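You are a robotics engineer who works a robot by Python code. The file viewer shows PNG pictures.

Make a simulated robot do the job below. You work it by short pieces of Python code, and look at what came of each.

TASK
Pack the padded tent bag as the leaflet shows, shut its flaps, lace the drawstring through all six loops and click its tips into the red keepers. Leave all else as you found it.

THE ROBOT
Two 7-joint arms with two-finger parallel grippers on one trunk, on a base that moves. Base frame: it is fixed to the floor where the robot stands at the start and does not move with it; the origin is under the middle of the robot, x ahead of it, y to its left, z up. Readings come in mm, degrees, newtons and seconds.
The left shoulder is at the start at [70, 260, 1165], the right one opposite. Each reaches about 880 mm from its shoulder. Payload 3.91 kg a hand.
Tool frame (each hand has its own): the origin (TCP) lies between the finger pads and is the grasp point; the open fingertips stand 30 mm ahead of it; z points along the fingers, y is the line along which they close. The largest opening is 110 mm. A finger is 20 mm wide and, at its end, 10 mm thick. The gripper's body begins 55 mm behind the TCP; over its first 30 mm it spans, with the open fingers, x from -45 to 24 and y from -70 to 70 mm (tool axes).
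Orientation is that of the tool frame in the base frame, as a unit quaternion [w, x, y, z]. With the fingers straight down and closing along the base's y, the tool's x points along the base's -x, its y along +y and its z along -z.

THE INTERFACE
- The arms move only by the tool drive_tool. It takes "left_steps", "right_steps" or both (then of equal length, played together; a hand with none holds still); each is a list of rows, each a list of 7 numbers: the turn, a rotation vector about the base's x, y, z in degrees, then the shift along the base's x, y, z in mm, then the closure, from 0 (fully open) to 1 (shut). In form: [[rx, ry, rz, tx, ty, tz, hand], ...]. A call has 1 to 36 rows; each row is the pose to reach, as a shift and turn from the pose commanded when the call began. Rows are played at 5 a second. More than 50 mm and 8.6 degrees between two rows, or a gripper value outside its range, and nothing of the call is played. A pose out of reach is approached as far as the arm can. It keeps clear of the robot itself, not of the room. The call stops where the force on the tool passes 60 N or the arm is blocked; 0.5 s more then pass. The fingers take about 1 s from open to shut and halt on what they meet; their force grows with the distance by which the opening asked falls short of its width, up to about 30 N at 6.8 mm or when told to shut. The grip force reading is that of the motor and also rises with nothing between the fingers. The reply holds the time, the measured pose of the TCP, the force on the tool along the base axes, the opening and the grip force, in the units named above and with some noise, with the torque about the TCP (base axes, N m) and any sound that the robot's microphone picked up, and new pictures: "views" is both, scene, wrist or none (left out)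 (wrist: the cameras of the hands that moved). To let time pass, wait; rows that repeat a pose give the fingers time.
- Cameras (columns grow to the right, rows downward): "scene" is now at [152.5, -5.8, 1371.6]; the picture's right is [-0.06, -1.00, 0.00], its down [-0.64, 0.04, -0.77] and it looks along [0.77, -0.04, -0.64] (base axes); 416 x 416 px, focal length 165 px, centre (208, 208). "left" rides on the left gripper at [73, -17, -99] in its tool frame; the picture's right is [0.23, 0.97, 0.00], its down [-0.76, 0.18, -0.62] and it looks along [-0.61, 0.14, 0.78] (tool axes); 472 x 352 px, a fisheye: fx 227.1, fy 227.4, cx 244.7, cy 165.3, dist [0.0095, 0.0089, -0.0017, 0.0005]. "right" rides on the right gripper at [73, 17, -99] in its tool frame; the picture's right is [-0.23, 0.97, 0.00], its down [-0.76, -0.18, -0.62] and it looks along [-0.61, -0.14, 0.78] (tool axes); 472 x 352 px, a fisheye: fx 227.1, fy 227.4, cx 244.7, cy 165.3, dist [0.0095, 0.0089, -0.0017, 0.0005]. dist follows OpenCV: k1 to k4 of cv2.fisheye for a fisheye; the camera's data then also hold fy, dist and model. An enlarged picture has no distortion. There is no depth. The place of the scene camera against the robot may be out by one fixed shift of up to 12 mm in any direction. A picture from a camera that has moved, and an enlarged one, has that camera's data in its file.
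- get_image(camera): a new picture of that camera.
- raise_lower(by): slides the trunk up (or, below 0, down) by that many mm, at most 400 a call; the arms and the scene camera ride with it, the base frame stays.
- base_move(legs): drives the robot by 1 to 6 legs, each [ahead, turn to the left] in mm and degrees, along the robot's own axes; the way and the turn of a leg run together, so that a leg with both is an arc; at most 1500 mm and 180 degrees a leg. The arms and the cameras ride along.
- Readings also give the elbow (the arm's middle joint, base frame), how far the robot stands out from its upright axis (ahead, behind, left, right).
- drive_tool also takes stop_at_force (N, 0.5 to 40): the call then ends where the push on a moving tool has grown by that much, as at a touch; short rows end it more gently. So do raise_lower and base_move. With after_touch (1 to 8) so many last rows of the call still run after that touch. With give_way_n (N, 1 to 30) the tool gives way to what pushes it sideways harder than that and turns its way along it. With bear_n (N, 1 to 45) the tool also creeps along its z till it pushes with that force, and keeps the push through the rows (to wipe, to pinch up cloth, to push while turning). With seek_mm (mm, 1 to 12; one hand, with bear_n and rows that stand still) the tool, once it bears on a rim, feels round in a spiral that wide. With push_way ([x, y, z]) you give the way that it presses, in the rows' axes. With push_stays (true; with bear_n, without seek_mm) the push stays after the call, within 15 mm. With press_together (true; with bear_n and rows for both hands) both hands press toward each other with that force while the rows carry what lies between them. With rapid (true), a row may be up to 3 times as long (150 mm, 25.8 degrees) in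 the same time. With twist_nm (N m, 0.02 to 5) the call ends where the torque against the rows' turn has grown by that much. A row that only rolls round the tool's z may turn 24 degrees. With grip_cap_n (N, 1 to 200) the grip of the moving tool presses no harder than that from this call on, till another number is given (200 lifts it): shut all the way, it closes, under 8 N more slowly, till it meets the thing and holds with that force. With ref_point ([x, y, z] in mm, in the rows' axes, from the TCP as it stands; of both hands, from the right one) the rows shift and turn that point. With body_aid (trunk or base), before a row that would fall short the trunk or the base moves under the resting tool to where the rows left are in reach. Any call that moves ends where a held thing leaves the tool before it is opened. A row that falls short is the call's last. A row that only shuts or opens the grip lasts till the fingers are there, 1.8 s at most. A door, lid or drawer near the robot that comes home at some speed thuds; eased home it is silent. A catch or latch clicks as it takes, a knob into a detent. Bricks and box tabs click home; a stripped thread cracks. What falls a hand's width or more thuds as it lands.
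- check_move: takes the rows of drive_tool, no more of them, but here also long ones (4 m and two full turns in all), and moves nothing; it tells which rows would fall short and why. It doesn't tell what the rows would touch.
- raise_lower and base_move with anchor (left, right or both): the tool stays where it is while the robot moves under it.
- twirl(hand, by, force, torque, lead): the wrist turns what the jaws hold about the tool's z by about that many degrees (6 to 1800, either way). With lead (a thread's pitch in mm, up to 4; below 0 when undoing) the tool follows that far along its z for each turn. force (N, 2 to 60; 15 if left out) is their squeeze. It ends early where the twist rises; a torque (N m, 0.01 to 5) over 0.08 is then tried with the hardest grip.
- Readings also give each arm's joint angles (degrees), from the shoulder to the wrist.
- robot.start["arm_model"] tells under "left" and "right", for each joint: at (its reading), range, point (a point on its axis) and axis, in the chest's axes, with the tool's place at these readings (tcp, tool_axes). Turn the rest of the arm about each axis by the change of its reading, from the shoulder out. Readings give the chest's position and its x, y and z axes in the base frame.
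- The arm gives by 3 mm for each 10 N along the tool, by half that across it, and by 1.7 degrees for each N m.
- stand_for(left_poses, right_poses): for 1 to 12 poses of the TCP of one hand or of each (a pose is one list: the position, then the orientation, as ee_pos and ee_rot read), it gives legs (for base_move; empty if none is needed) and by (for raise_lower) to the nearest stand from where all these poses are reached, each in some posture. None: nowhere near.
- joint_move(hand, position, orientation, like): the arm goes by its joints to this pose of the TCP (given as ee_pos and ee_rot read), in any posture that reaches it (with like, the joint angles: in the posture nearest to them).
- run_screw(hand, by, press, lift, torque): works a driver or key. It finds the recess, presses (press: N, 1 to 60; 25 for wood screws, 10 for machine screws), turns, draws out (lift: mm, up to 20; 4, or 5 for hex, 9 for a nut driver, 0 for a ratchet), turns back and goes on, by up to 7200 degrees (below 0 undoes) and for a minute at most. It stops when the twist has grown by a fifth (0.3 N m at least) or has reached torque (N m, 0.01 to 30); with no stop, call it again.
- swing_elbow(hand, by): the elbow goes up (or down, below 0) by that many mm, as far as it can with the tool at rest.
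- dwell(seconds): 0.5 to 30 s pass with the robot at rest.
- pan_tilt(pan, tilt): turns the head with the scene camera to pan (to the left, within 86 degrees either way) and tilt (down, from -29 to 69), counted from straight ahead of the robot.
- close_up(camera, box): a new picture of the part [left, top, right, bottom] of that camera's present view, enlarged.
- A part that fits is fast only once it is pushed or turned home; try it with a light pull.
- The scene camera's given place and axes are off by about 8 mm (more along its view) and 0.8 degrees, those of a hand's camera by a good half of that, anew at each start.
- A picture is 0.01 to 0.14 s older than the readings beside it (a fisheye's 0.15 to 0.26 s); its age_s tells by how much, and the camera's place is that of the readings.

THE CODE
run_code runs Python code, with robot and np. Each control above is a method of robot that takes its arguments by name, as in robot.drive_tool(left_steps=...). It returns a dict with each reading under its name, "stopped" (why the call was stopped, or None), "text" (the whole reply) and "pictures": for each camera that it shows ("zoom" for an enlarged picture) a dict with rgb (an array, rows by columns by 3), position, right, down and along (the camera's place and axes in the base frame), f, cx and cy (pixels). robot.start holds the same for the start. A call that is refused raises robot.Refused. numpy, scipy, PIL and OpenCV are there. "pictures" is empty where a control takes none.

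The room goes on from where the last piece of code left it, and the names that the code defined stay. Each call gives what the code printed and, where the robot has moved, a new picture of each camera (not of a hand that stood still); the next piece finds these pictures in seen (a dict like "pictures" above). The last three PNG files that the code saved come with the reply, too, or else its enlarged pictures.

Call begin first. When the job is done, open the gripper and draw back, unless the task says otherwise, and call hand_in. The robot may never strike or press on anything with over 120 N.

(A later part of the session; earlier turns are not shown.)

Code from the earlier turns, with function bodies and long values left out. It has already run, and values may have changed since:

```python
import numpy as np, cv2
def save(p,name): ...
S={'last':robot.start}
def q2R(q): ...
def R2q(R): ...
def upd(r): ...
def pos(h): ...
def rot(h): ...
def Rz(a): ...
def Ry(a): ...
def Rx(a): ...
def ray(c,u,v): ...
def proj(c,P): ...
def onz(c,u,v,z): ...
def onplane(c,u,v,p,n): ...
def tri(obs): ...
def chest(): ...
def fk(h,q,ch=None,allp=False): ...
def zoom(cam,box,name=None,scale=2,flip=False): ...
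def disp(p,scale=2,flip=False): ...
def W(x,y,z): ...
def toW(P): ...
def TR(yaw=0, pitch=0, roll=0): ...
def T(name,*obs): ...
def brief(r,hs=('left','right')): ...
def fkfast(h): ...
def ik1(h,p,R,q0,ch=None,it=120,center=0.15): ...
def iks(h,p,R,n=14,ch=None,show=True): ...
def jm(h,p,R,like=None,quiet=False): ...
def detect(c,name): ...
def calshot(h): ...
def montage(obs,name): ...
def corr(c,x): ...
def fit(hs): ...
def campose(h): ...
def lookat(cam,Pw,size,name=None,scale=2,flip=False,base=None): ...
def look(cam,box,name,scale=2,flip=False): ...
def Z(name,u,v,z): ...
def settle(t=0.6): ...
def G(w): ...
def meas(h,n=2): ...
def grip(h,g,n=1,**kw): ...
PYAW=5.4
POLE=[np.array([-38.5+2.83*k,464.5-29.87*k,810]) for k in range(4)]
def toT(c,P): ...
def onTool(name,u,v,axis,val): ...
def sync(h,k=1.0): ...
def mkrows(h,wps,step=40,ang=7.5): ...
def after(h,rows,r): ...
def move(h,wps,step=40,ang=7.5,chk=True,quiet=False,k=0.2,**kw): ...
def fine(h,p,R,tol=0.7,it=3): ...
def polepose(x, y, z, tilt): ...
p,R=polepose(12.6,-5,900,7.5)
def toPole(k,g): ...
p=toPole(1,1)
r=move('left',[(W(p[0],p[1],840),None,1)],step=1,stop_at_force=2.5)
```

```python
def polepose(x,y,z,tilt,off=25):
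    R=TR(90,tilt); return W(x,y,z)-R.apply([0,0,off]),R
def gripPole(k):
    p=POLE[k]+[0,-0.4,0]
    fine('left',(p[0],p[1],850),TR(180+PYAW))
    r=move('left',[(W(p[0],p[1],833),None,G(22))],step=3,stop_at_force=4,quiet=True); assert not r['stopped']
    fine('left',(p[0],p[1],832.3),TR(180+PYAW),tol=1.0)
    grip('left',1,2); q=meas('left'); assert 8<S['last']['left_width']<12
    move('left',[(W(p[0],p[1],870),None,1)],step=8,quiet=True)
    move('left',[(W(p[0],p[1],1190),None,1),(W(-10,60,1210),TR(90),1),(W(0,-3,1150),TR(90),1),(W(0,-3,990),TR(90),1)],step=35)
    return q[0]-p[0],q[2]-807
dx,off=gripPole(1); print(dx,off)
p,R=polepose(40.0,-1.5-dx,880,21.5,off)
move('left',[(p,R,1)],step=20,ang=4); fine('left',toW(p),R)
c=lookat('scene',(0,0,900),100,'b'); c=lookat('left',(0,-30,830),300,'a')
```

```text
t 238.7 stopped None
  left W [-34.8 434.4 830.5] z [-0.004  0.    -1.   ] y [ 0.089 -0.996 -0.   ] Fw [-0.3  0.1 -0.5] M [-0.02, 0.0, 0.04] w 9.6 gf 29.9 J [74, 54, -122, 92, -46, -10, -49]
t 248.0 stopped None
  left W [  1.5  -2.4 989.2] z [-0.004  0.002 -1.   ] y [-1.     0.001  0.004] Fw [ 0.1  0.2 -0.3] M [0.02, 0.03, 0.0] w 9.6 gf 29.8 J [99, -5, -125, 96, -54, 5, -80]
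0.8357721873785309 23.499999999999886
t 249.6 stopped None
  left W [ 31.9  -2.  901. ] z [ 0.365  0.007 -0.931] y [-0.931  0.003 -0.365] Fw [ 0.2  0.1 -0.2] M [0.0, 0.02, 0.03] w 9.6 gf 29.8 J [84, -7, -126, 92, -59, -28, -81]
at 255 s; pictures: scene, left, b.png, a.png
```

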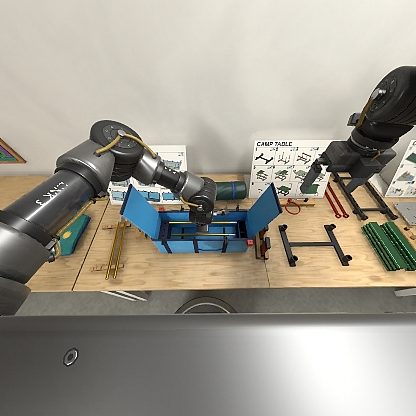

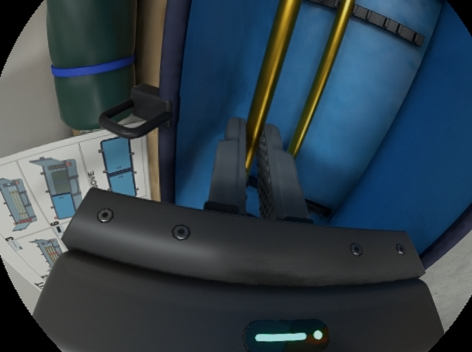

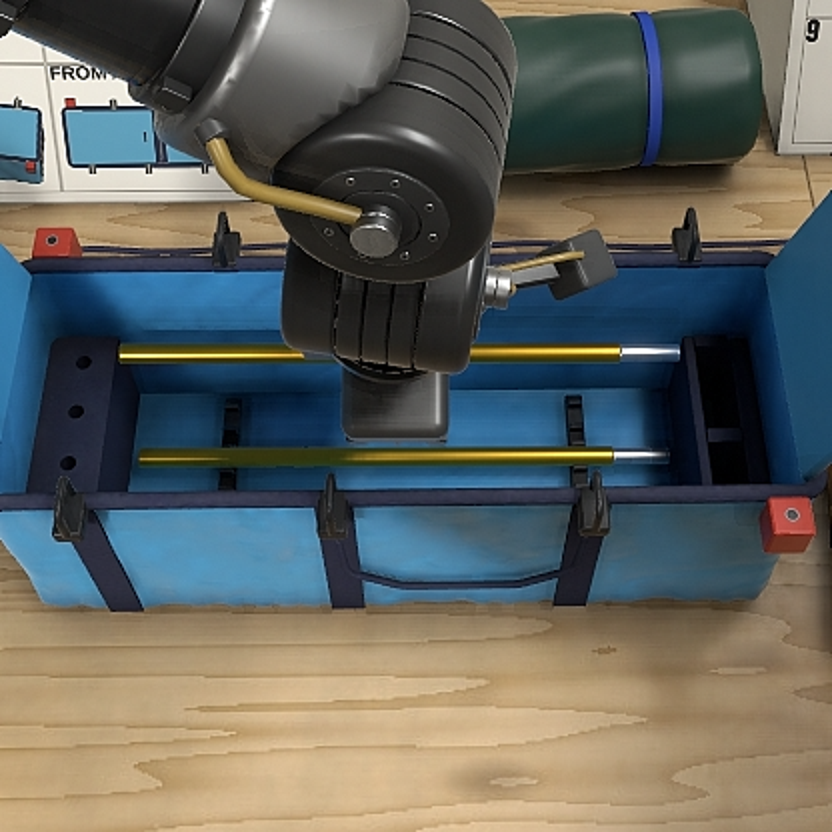

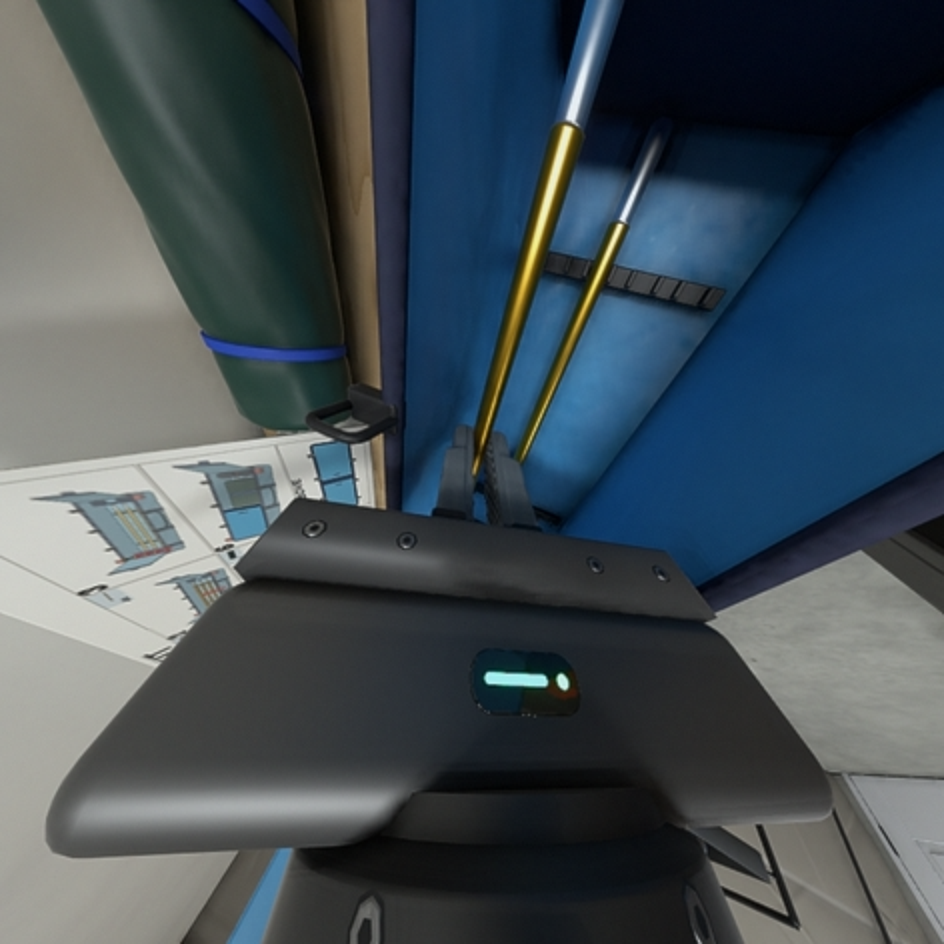

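```python
print([onTool('a',u,v,0,20) for u,v in [(48,835),(832,800),(225,592),(720,630),(297,500),(665,550)]])
print('joint held',Z('a',567,125,880),'joint seated',Z('a',619,224,810))
p,R=polepose(40.0,-1.5-dx,840,21.5,off)
r=move('left',[(p,R,1)],step=3,stop_at_force=4)
if not r['stopped']:
    fine('left',toW(p),R)
    p,R=polepose(40.0,-1.5-dx,806,21.5,off)
    r=move('left',[(p,R,1)],step=1.5,stop_at_force=4)
settle(); brief(S['last'],('left',))
c=lookat('scene',(0,0,900),100,'b'); c=look('left',[150,0,400,250],'a')
```

```text
[array([  20. ,  -52.3, -103.7]), array([  20. ,   49.9, -103.4]), array([ 20. , -54.5, -80.8]), array([ 20. ,  52.9, -80.2]), array([ 20. , -55.6, -58.2]), array([ 20. ,  54.9, -58.1])]
joint held [  40.9 -119.8  880. ] joint seated [  13.3 -119.5  810. ]
t 259.1 stopped stopped in row 14 (left hand): the force on the tool changed by as much as was asked; the commanded pose now lies on the row's line, as far along as the tool got
  left W [ 31.   -0.6 863.3] z [ 0.372  0.    -0.928] y [-0.928 -0.001 -0.372] Fw [-0.3  0.3  1.2] M [0.05, -0.05, -0.01] w 9.6 gf 30.0 J [78, -6, -125, 86, -56, -32, -87]
t 259.7 stopped None
  left W [ 32.3  -0.1 863.3] z [ 0.369  0.    -0.929] y [-0.929  0.    -0.369] Fw [-0.5  0.2  0. ] M [0.04, 0.0, 0.0] w 9.6 gf 30.2 J [78, -6, -125, 86, -56, -32, -87]
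at 260 s; pictures: scene, left, b.png, a.png
```

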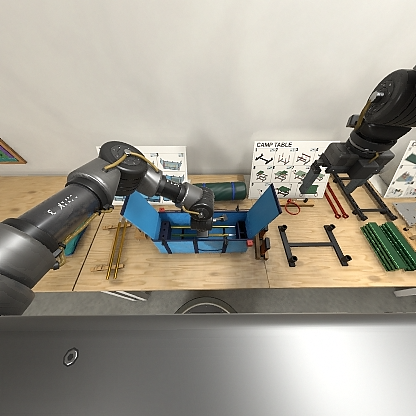

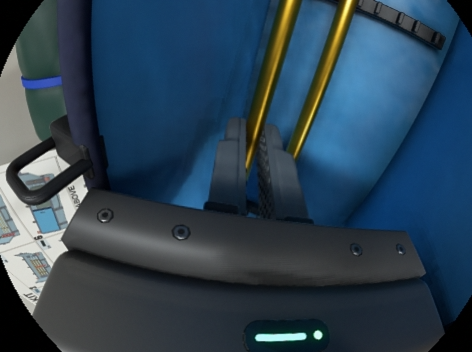

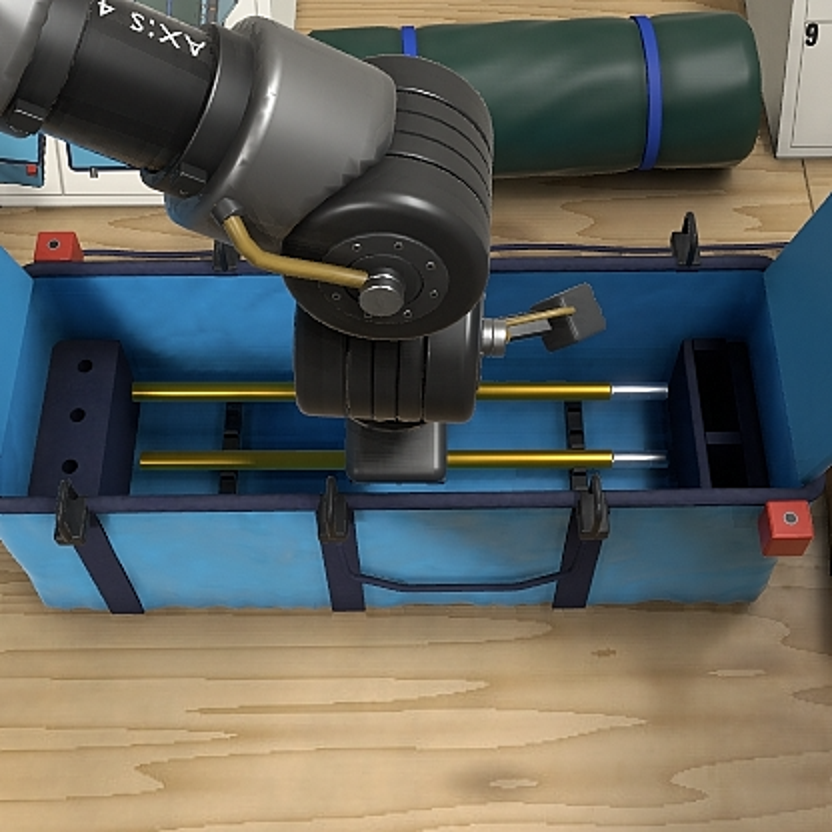

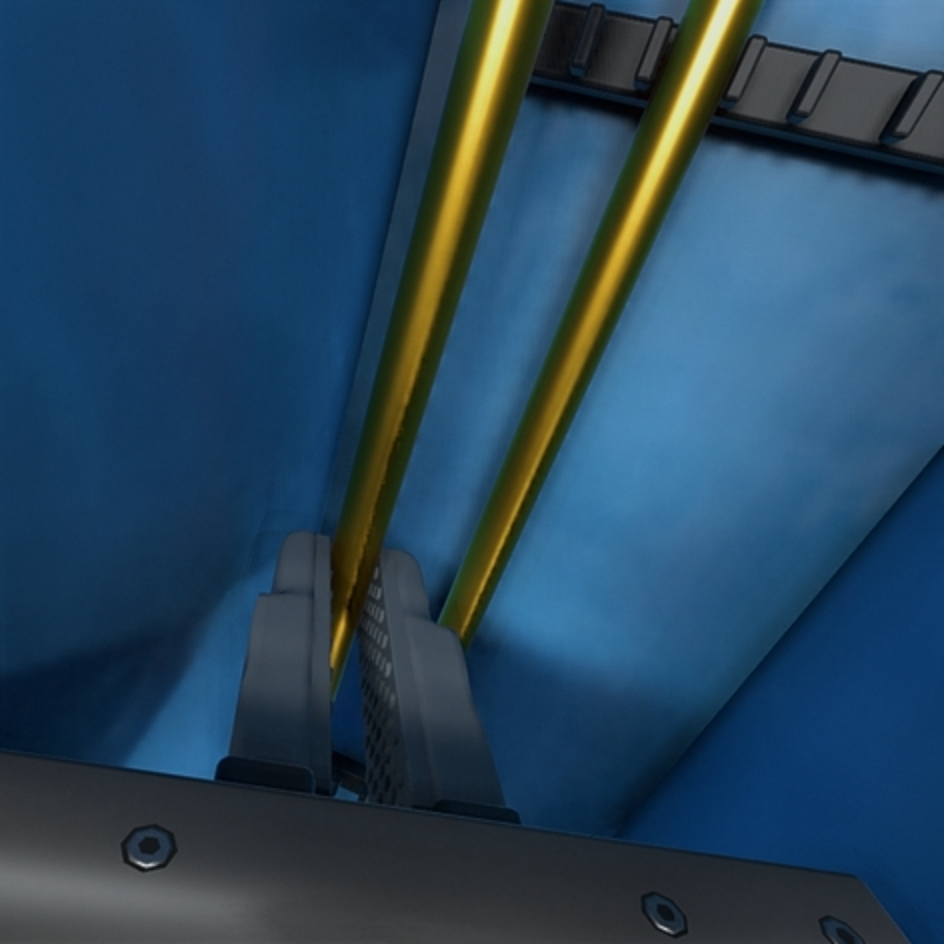

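```python
p,R=polepose(39.3,-1.5-dx,846,23,off)
fine('left',toW(p),R); brief(S['last'],('left',))
p,R=polepose(39.3,-1.5-dx,806,23,off)
r=move('left',[(p,R,1)],step=1.5,stop_at_force=4)
settle(); brief(S['last'],('left',))
c=lookat('scene',(0,0,900),100,'b'); c=look('left',[150,0,400,250],'a')
```

```text
t 265.5 stopped None
  left W [ 30.6  -1.8 868.3] z [ 0.394 -0.    -0.919] y [-0.919 -0.    -0.394] Fw [-0.3  0.2 -0.5] M [-0.01, -0.01, 0.0] w 9.6 gf 29.8 J [78, -6, -126, 88, -57, -34, -86]
t 271.3 stopped stopped in row 26 (left hand): the force on the tool changed by as much as was asked; the commanded pose now lies on the row's line, as far along as the tool got
  left W [ 29.9  -1.1 832.5] z [ 0.395  0.    -0.919] y [-0.919 -0.002 -0.395] Fw [ 0.5 -0.3 -0.7] M [0.15, 0.06, 0.2] w 9.6 gf 29.5 J [72, -5, -125, 82, -54, -36, -92]
  !! heard: snap
t 271.9 stopped None
  left W [ 30.   -1.1 832.5] z [ 0.395  0.    -0.919] y [-0.919 -0.002 -0.395] Fw [-2.3 -1.2 -0.4] M [0.11, 0.04, 0.05] w 9.6 gf 30.3 J [72, -5, -125, 82, -54, -36, -92]
at 272 s; pictures: scene, left, b.png, a.png
```

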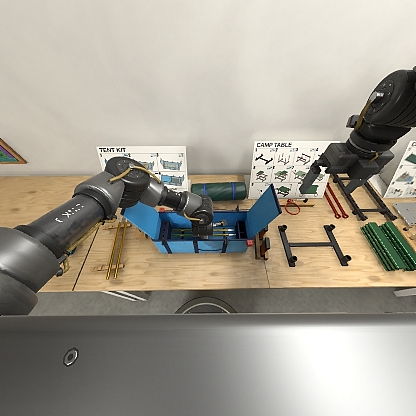

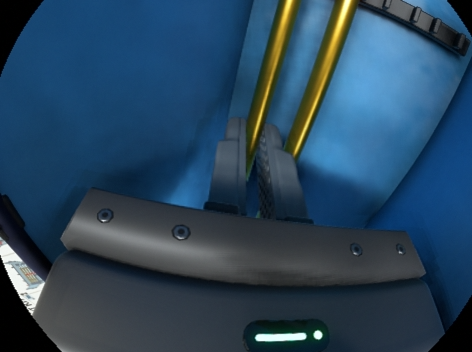

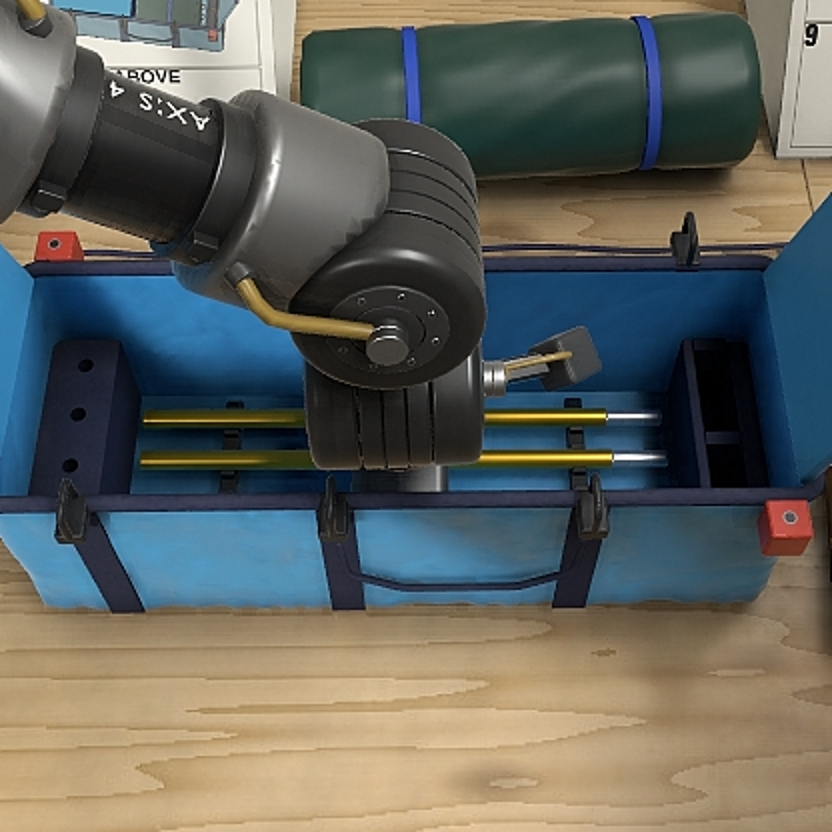

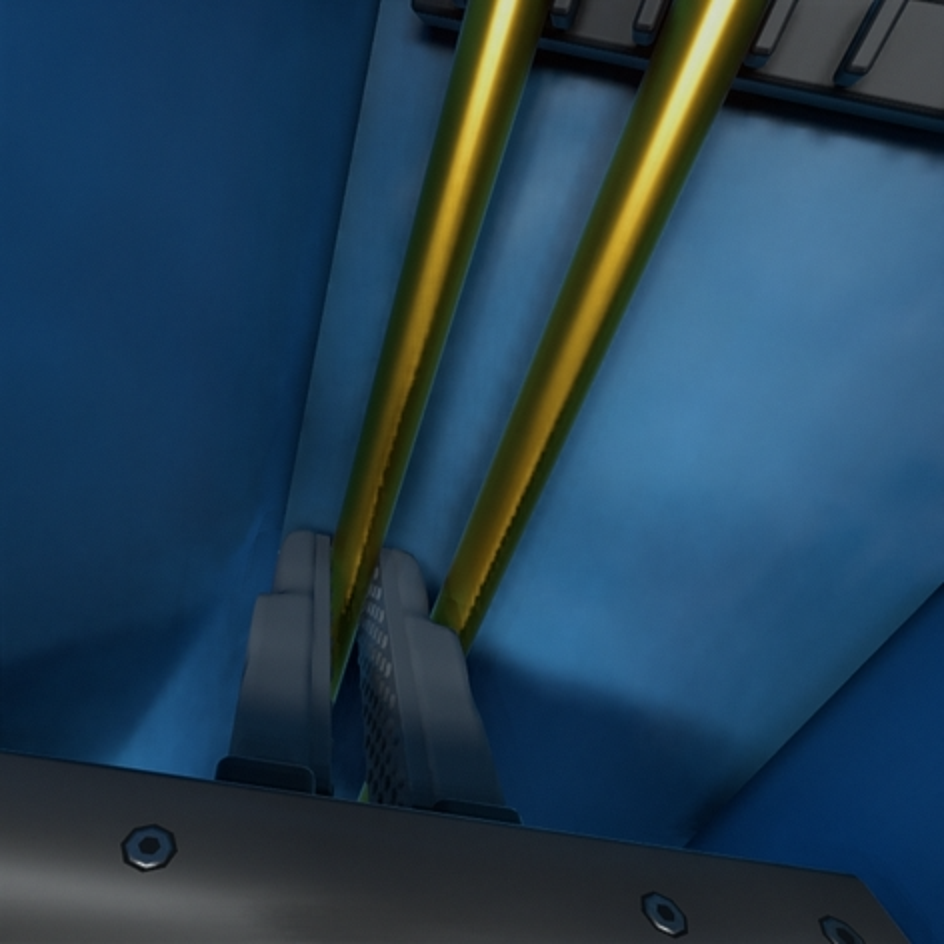

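```python
def leavePole(tilt):
    grip('left',G(17.5),2); sync('left'); q=toW(pos('left')); s=np.sign(tilt)*abs(tilt)/23
    r=move('left',[(W(q[0]-0.8*s,q[1],q[2]+10),None,None)],step=2,stop_at_force=6,quiet=True); assert not r['stopped']
    r=move('left',[(W(q[0],q[1],q[2]+75),None,None)],step=5,stop_at_force=6); assert not r['stopped']
    move('left',[(W(0,-3,1000),TR(90),G(22))],quiet=True)
leavePole(23)
p=toPole(2,G(22))
dx,off=gripPole(2); print(dx,off)
p,R=polepose(-39.3,-1.5-dx,880,-23,off)
move('left',[(p,R,1)],step=20,ang=4); fine('left',toW(p),R)
c=lookat('scene',(0,0,900),100,'b'); c=lookat('left',(0,-30,830),300,'a')
```

```text
t 273.0 stopped None
  left W [ 30.4  -1.8 831.5] z [ 0.392  0.    -0.92 ] y [-0.92  -0.    -0.392] Fw [-0.4 -0.2  0.6] M [-0.03, 0.01, 0.0] w 17.8 gf 0.1 J [73, -5, -125, 81, -54, -36, -92]
  !! heard: pop
t 278.2 stopped None
  left W [ 29.   -1.4 905.7] z [ 0.392  0.    -0.92 ] y [-0.92  -0.    -0.392] Fw [ 0.6  0.7 -0.6] M [-0.04, 0.0, -0.03] w 17.9 gf 0.0 J [80, -4, -119, 93, -65, -34, -83]
  !! heard: pop
t 305.8 stopped None
  left W [-33.9 403.4 831.1] z [ 0.004 -0.002 -1.   ] y [ 0.095 -0.995  0.002] Fw [ 0.3  0.1 -0.3] M [0.01, 0.0, 0.02] w 9.9 gf 29.7 J [74, 52, -122, 95, -46, -13, -44]
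t 315.0 stopped None
  left W [ -2.   -3.9 988.7] z [ 0.003 -0.003 -1.   ] y [-1.    -0.002 -0.003] Fw [ 0.4  0.1 -0.7] M [0.02, -0.01, -0.02] w 9.9 gf 30.1 J [99, -5, -124, 98, -55, 4, -79]
-1.1435923665917045 24.09999999999991
t 317.6 stopped None
  left W [-28.7  -1.5 902.3] z [-0.386  0.002 -0.922] y [-0.922 -0.002  0.386] Fw [ 0.7 -0.5 -0.2] M [-0.03, -0.01, 0.05] w 9.9 gf 29.7 J [85, -8, -128, 74, -55, 27, -96]
at 323 s; pictures: scene, left, b.png, a.png
```

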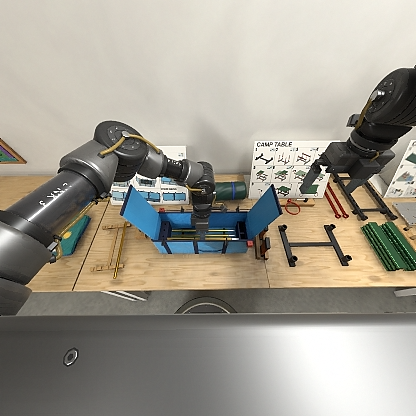

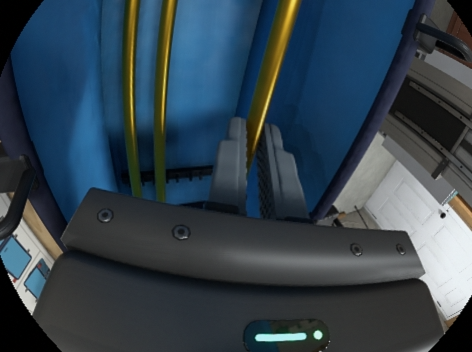

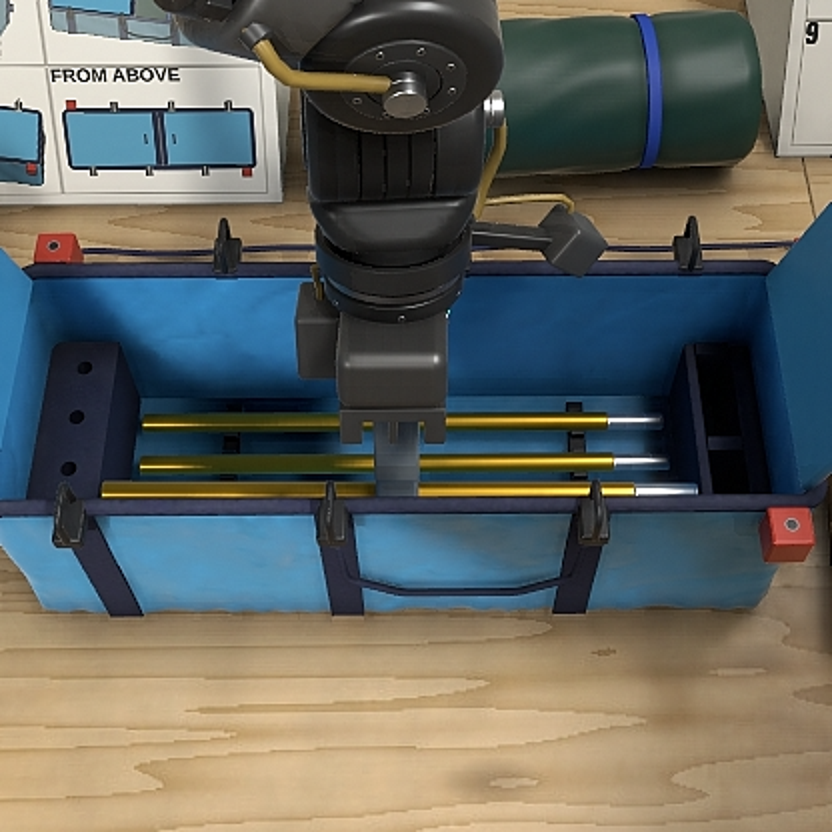

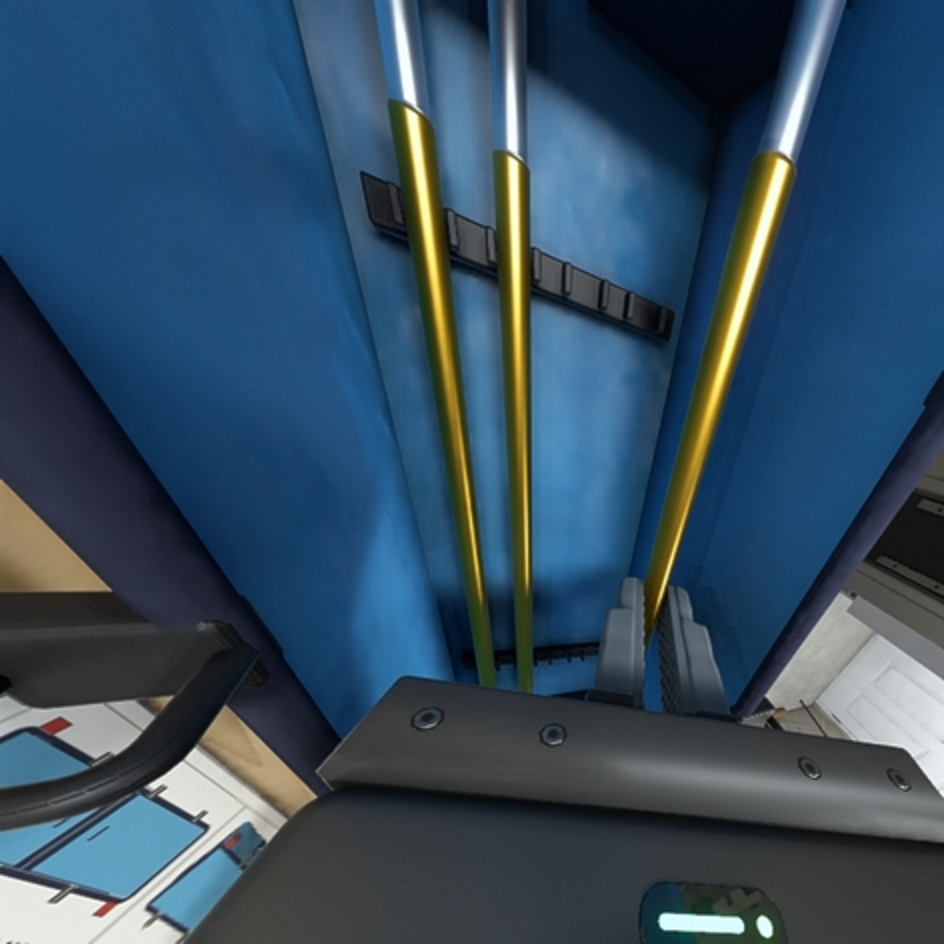

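```python
SND=[]
def upd(r):
    S['last']=r
    for l in r['text'].split('\n'):
        if l.startswith('heard'): SND.append((r['time_s'],l)); print('  >>',r['time_s'],l)
    return r
print('joint held',Z('a',775,157,880),'seated',Z('a',511,156,810),Z('a',411,106,810))
p,R=polepose(-39.3,-1.5-dx,850,-23,off)
r=move('left',[(p,R,1)],step=3,stop_at_force=4)
if not r['stopped']:
    fine('left',toW(p),R)
    p,R=polepose(-39.3,-1.5-dx,806,-23,off)
    r=move('left',[(p,R,1)],step=1.5,stop_at_force=4)
settle(); brief(S['last'],('left',))
c=look('left',[150,0,400,250],'a')
```

```text
joint held [ -39.1 -120.   880. ] seated [  11.1 -121.3  810. ] [  36.7 -120.4  810. ]
t 325.4 stopped None
  left W [-30.2  -0.6 874. ] z [-0.388  0.    -0.922] y [-0.922 -0.003  0.388] Fw [-0.4 -0.6 -0.2] M [0.02, 0.04, -0.02] w 9.9 gf 30.0 J [80, -8, -128, 69, -57, 25, -99]
t 333.1 stopped stopped in row 7 (left hand): the force on the tool changed by as much as was asked; the commanded pose now lies on the row's line, as far along as the tool got
  left W [-30.4  -1.  865.9] z [-0.387  0.002 -0.922] y [-0.922  0.005  0.387] Fw [-2.1  0.1  0. ] M [-0.02, -0.12, 0.09] w 9.9 gf 29.9 J [79, -9, -128, 67, -56, 26, -101]
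t 333.7 stopped None
  left W [-29.7  -0.4 866.9] z [-0.389  0.003 -0.921] y [-0.921  0.004  0.389] Fw [-2.  -0.1 -0.1] M [-0.03, -0.08, 0.04] w 9.9 gf 30.3 J [79, -9, -128, 67, -56, 26, -100]
at 334 s; pictures: scene, left, a.png
```

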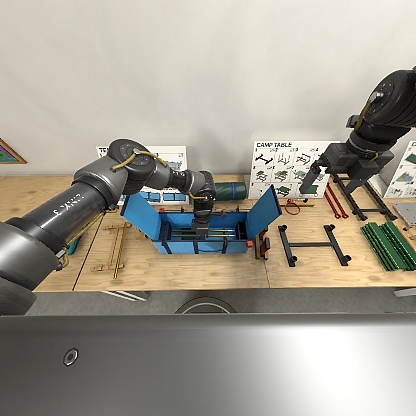

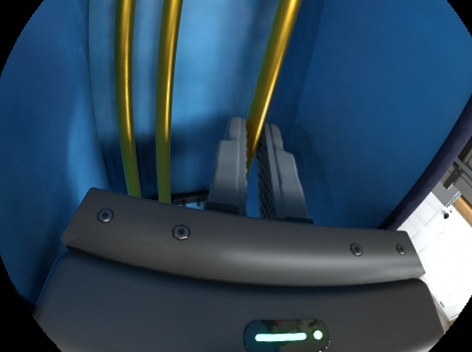

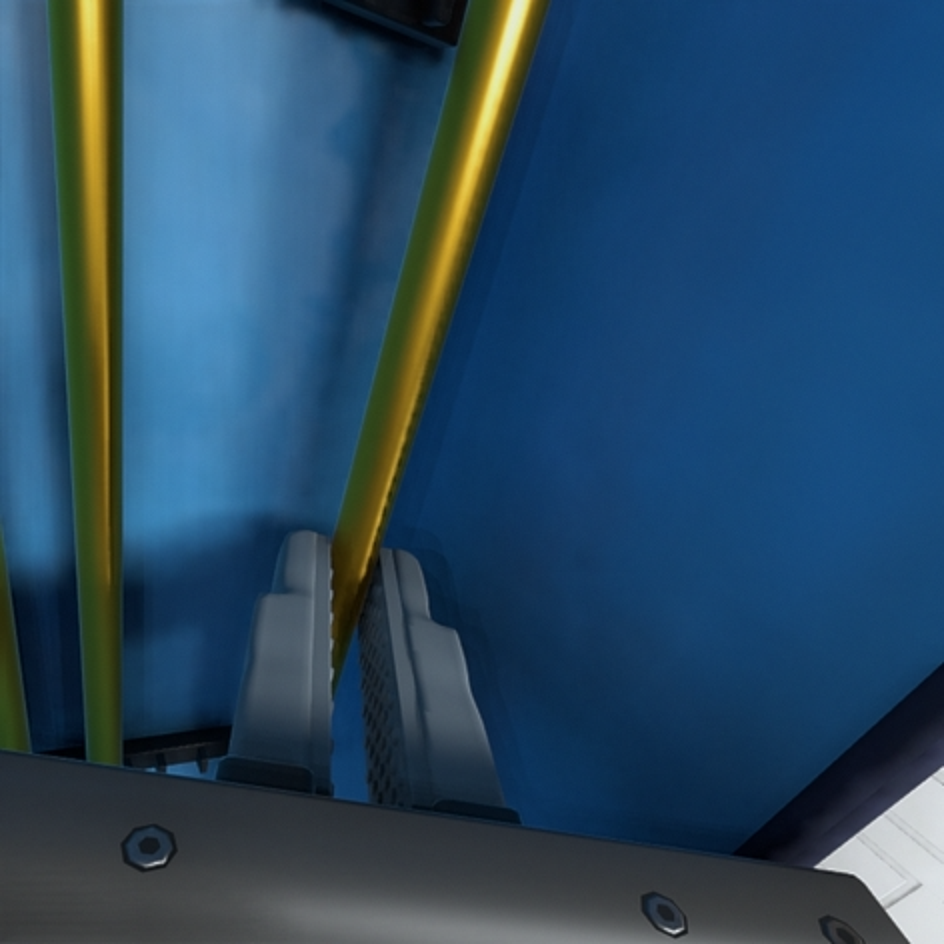

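```python
p,R=polepose(-41.5,-1.5-dx,856,-23,off)
fine('left',toW(p),R); brief(S['last'],('left',))
c=lookat('left',(0,-30,830),300,'a'); c=lookat('scene',(0,0,900),100,'b')
```

```text
t 339.8 stopped None
  left W [-31.9  -0.4 879.3] z [-0.391  0.004 -0.92 ] y [-0.92   0.003  0.391] Fw [0.6 0.4 0.2] M [0.02, 0.02, -0.02] w 9.9 gf 30.3 J [79, -8, -125, 69, -60, 24, -101]
at 340 s; pictures: scene, left, a.png, b.png
```

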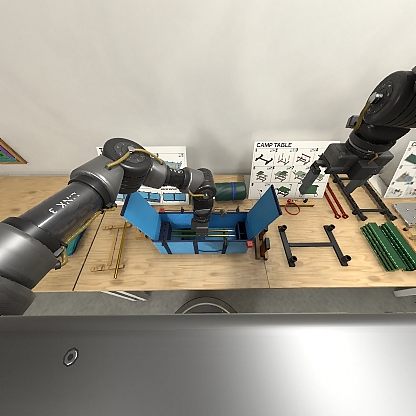

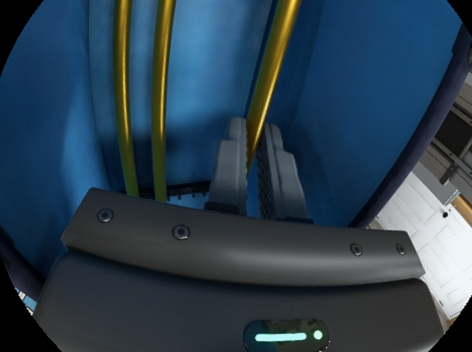

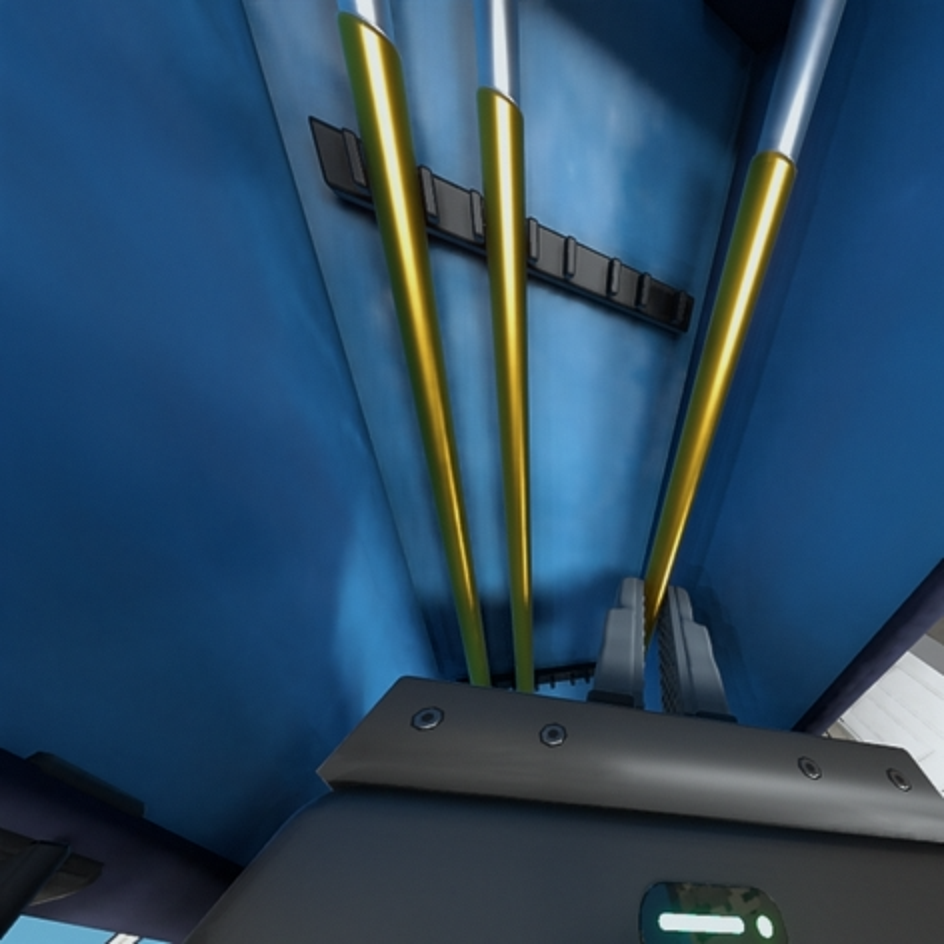

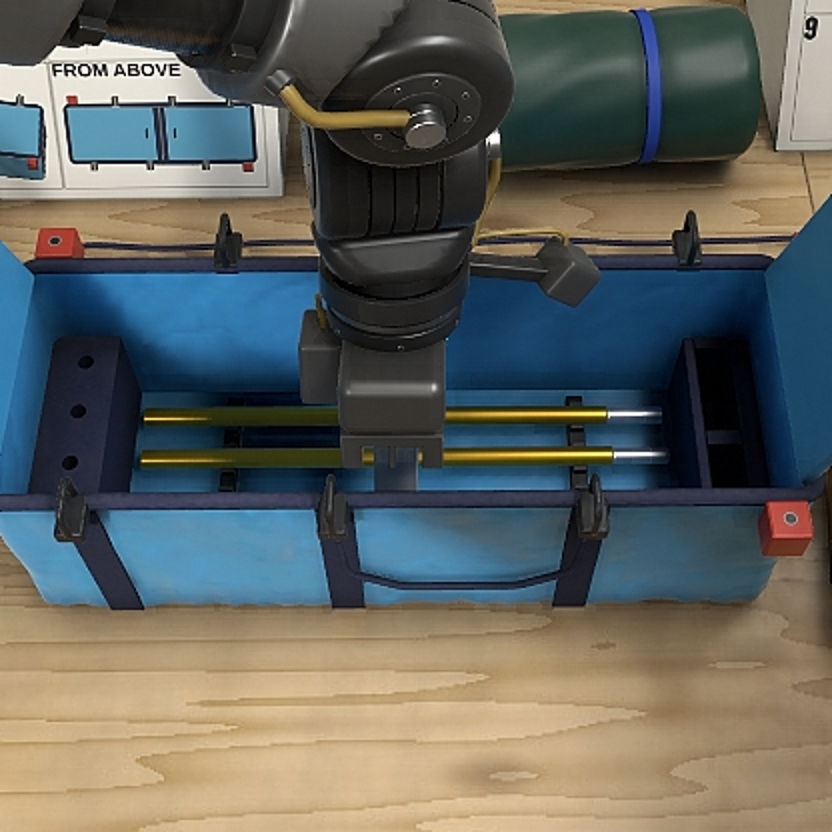

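```python
print('fins',[Z('a',u,v,811)[:2] for u,v in [(353,153),(429,190),(478,212),(533,239),(571,256),(615,276),(644,290),(681,307)]])
print('seated',Z('a',500,94,810),Z('a',367,27,810),Z('a',524,660,810),Z('a',478,660,810),'held',Z('a',775,157,856),Z('a',660,580,856))
p,R=polepose(-41.3,-1.5-dx,806,-23,off)
r=move('left',[(p,R,1)],step=1.5,stop_at_force=4)
settle(); brief(S['last'],('left',))
c=look('left',[150,0,400,250],'a')
```

```text
fins [array([  44.8, -102.9]), array([  29.7, -102.4]), array([  18.4, -102.5]), array([   3.9, -102. ]), array([  -7.4, -102. ]), array([ -22.2, -102. ]), array([ -33.1, -101.8]), array([ -48.5, -101.6])]
seated [  11.3 -122.8  810. ] [  37.4 -121.1  810. ] [ 11.9  70.2 810. ] [ 37.4  66.  810. ] held [ -42.6 -119.9  856. ] [-42.5 -12.4 856. ]
  >> 346.8 heard: snap
t 346.8 stopped stopped in row 33 (left hand): the force on the tool changed by as much as was asked; the commanded pose now lies on the row's line, as far along as the tool got
  left W [-32.2  -0.  832.5] z [-0.386  0.003 -0.922] y [-0.922  0.001  0.386] Fw [-0.3 -0.8 -0.4] M [-0.07, 0.04, 0.12] w 9.9 gf 29.9 J [74, -10, -126, 60, -59, 23, -106]
  !! heard: snap
t 347.4 stopped None
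  left W [-32.2  -0.  832.5] z [-0.386  0.003 -0.922] y [-0.922  0.001  0.386] Fw [-1.  -0.8  0.2] M [-0.02, 0.06, 0.12] w 9.9 gf 29.9 J [74, -10, -126, 60, -59, 23, -106]
at 347 s; pictures: scene, left, a.png
```

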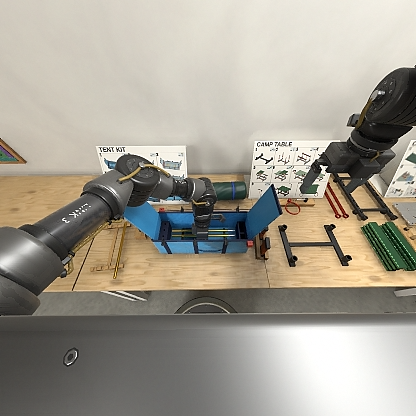

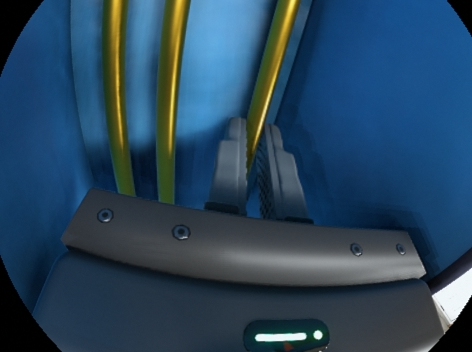

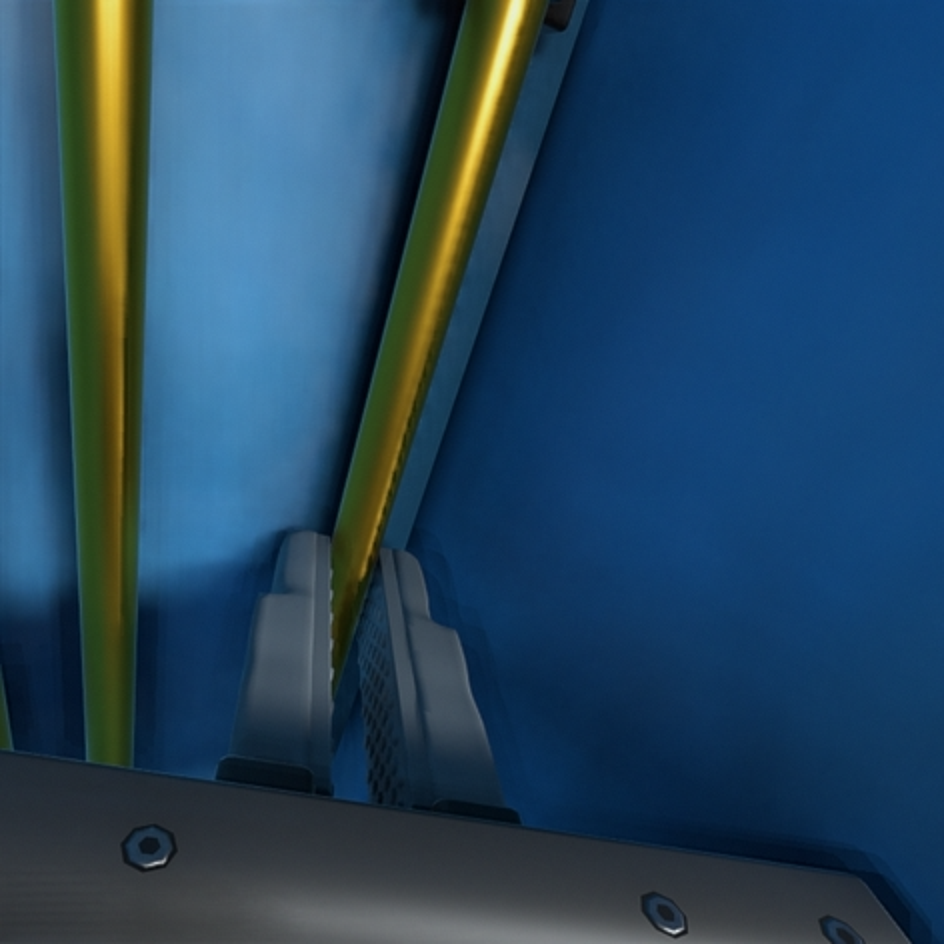

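```python
def leavePole(tilt,w):
    grip('left',G(w),2); sync('left'); q=toW(pos('left')); s=tilt/23
    r=move('left',[(W(q[0]-1.2*s,q[1],q[2]+12),None,None)],step=2,stop_at_force=6); assert not r['stopped']
    r=move('left',[(W(q[0],q[1],q[2]+75),None,None)],step=5,stop_at_force=6); assert not r['stopped']
    move('left',[(W(0,-3,1000),TR(90),None)],quiet=True)
leavePole(-23,21)
settle(); c=lookat('left',(0,0,810),250,'a')
```

```text
t 348.5 stopped None
  left W [-31.4  -0.2 832.8] z [-0.386  0.002 -0.922] y [-0.922 -0.002  0.386] Fw [-1.1  0.3  0.4] M [-0.01, -0.02, 0.0] w 20.8 gf 0.1 J [74, -10, -126, 60, -59, 23, -106]
t 350.3 stopped None
  left W [-31.6  -0.1 844.1] z [-0.386 -0.001 -0.922] y [-0.922 -0.001  0.386] Fw [-1.5 -1.3 -0.3] M [-0.01, -0.04, -0.03] w 20.8 gf 0.1 J [75, -9, -125, 62, -60, 23, -105]
t 353.5 stopped None
  left W [-30.9   0.3 907.1] z [-0.385  0.001 -0.923] y [-0.923  0.001  0.385] Fw [ 0.2 -0.2  0.4] M [0.02, -0.05, -0.01] w 20.8 gf 0.1 J [82, -5, -120, 74, -64, 22, -100]
at 356 s; pictures: scene, left, a.png
```

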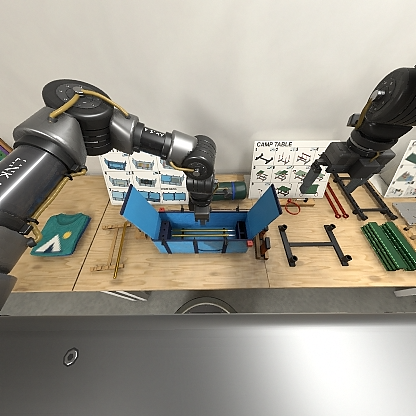

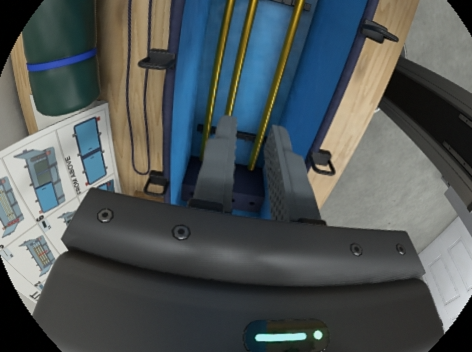

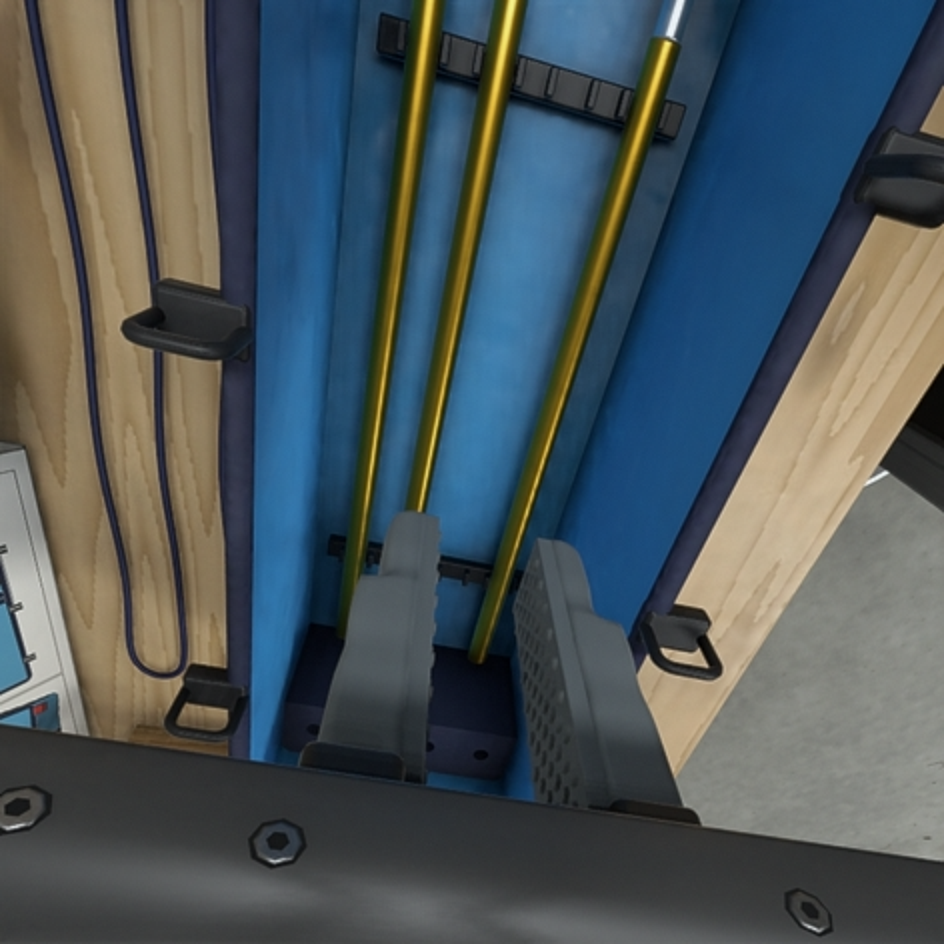

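```python
print([Z('a',u,v,810)[:2] for u,v in [(423,45),(351,580),(499,62),(420,490),(643,115),(498,590)]])
BX=-1.7
def pressPole(x,tilt,F=8):
    p,R=polepose(x,0,880,tilt,30); move('left',[(p,R,1)],step=20,ang=4,quiet=True)
    p,R=polepose(x,0,852,tilt,30); r=move('left',[(p,R,1)],step=4,stop_at_force=4,quiet=True); assert not r['stopped']
    fine('left',toW(p),R)
    p,R=polepose(x,0,806,tilt,30); r=move('left',[(p,R,1)],step=1.5,stop_at_force=F)
    settle(); brief(S['last'],('left',))
pressPole(13.4+BX,7.5)
```

```text
[array([  37.3, -101.2]), array([ 40. , 112.9]), array([  11.4, -102.4]), array([12. , 54.3]), array([-41.6, -99.7]), array([-39.6, 102.7])]
  >> 366.5 heard: snap
t 366.5 stopped stopped in row 29 (left hand): the force on the tool changed by as much as was asked; the commanded pose now lies on the row's line, as far along as the tool got
  left W [  7.1   1.1 844.5] z [ 0.134  0.    -0.991] y [-0.991  0.002 -0.134] Fw [0.3 0.1 1.5] M [0.02, 0.01, 0.01] w 0.0 gf 23.0 J [77, -5, -125, 82, -55, -16, -92]
  !! heard: snap
t 367.1 stopped None
  left W [  7.3   0.7 844.4] z [ 0.134  0.    -0.991] y [-0.991  0.002 -0.134] Fw [ 0.2 -0.   3.2] M [0.03, 0.01, 0.0] w 0.0 gf 23.4 J [77, -5, -125, 82, -55, -16, -92]
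at 367 s; pictures: scene, left
```

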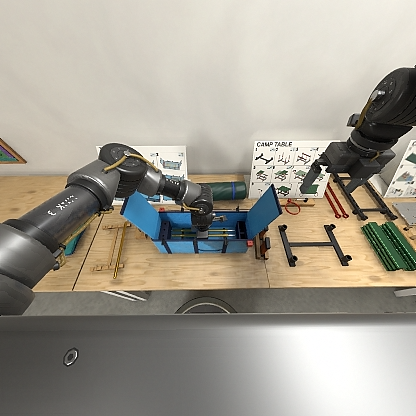

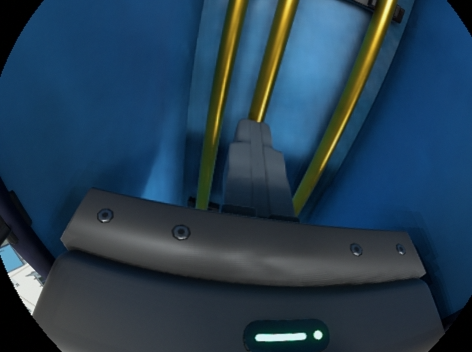

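```python
def upPole():
    sync('left'); q=toW(pos('left')); r=move('left',[(W(q[0],q[1],q[2]+62),None,None)],step=5,stop_at_force=7,quiet=True); assert not r['stopped']
upPole()
pressPole(40.3+BX+0.5,22.3)
```

```text
>> 380.6 heard: snap
t 380.6 stopped stopped in row 28 (left hand): the force on the tool changed by as much as was asked; the commanded pose now lies on the row's line, as far along as the tool got
  left W [ 27.5  -1.  845. ] z [ 0.377 -0.001 -0.926] y [-0.926  0.003 -0.377] Fw [ 0.4 -0.6 -0.2] M [-0.01, 0.0, -0.01] w 0.0 gf 23.0 J [75, -5, -125, 84, -55, -34, -89]
  !! heard: snap
t 381.2 stopped None
  left W [ 29.4  -0.2 843.8] z [ 0.377 -0.001 -0.926] y [-0.926  0.003 -0.377] Fw [-0.4  0.1 -0.6] M [-0.02, 0.01, 0.0] w 0.0 gf 23.8 J [75, -5, -125, 84, -55, -34, -90]
at 381 s; pictures: scene, left
```

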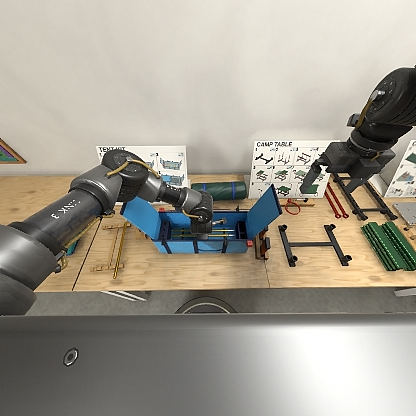

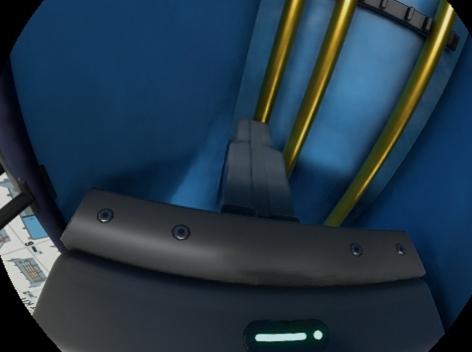

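```python
upPole(); move('left',[(W(0,-3,1000),TR(90),G(22))],quiet=True)
p=toPole(3,G(22))
dx,off=gripPole(3); print(dx,off)
p,R=polepose(-13.4+BX,-1.5-dx,862,-7.5,off)
move('left',[(p,R,1)],step=20,ang=4); fine('left',toW(p),R)
c=lookat('scene',(0,0,900),100,'b'); c=lookat('left',(0,-30,830),300,'a')
```

```text
t 406.9 stopped None
  left W [-29.8 374.8 832.7] z [-0.01   0.004 -1.   ] y [ 0.097 -0.995 -0.005] Fw [ 0.7  0.3 -0.2] M [0.0, -0.02, -0.01] w 9.7 gf 30.4 J [76, 48, -124, 96, -47, -13, -39]
t 416.7 stopped None
  left W [  1.7  -2.9 989.7] z [ 0.     0.006 -1.   ] y [-1.    -0.002 -0.   ] Fw [-0.3  0.2  0.7] M [0.0, 0.0, -0.01] w 9.7 gf 29.8 J [98, -4, -122, 96, -57, 5, -80]
0.19936713243179227 25.699999999999932
t 418.3 stopped None
  left W [-10.5  -0.5 885.8] z [-0.131  0.005 -0.991] y [-0.991 -0.001  0.131] Fw [-0.2 -0.5 -0.2] M [-0.01, 0.0, 0.05] w 9.7 gf 30.5 J [85, -7, -129, 82, -52, 8, -90]
at 424 s; pictures: scene, left, b.png, a.png
```

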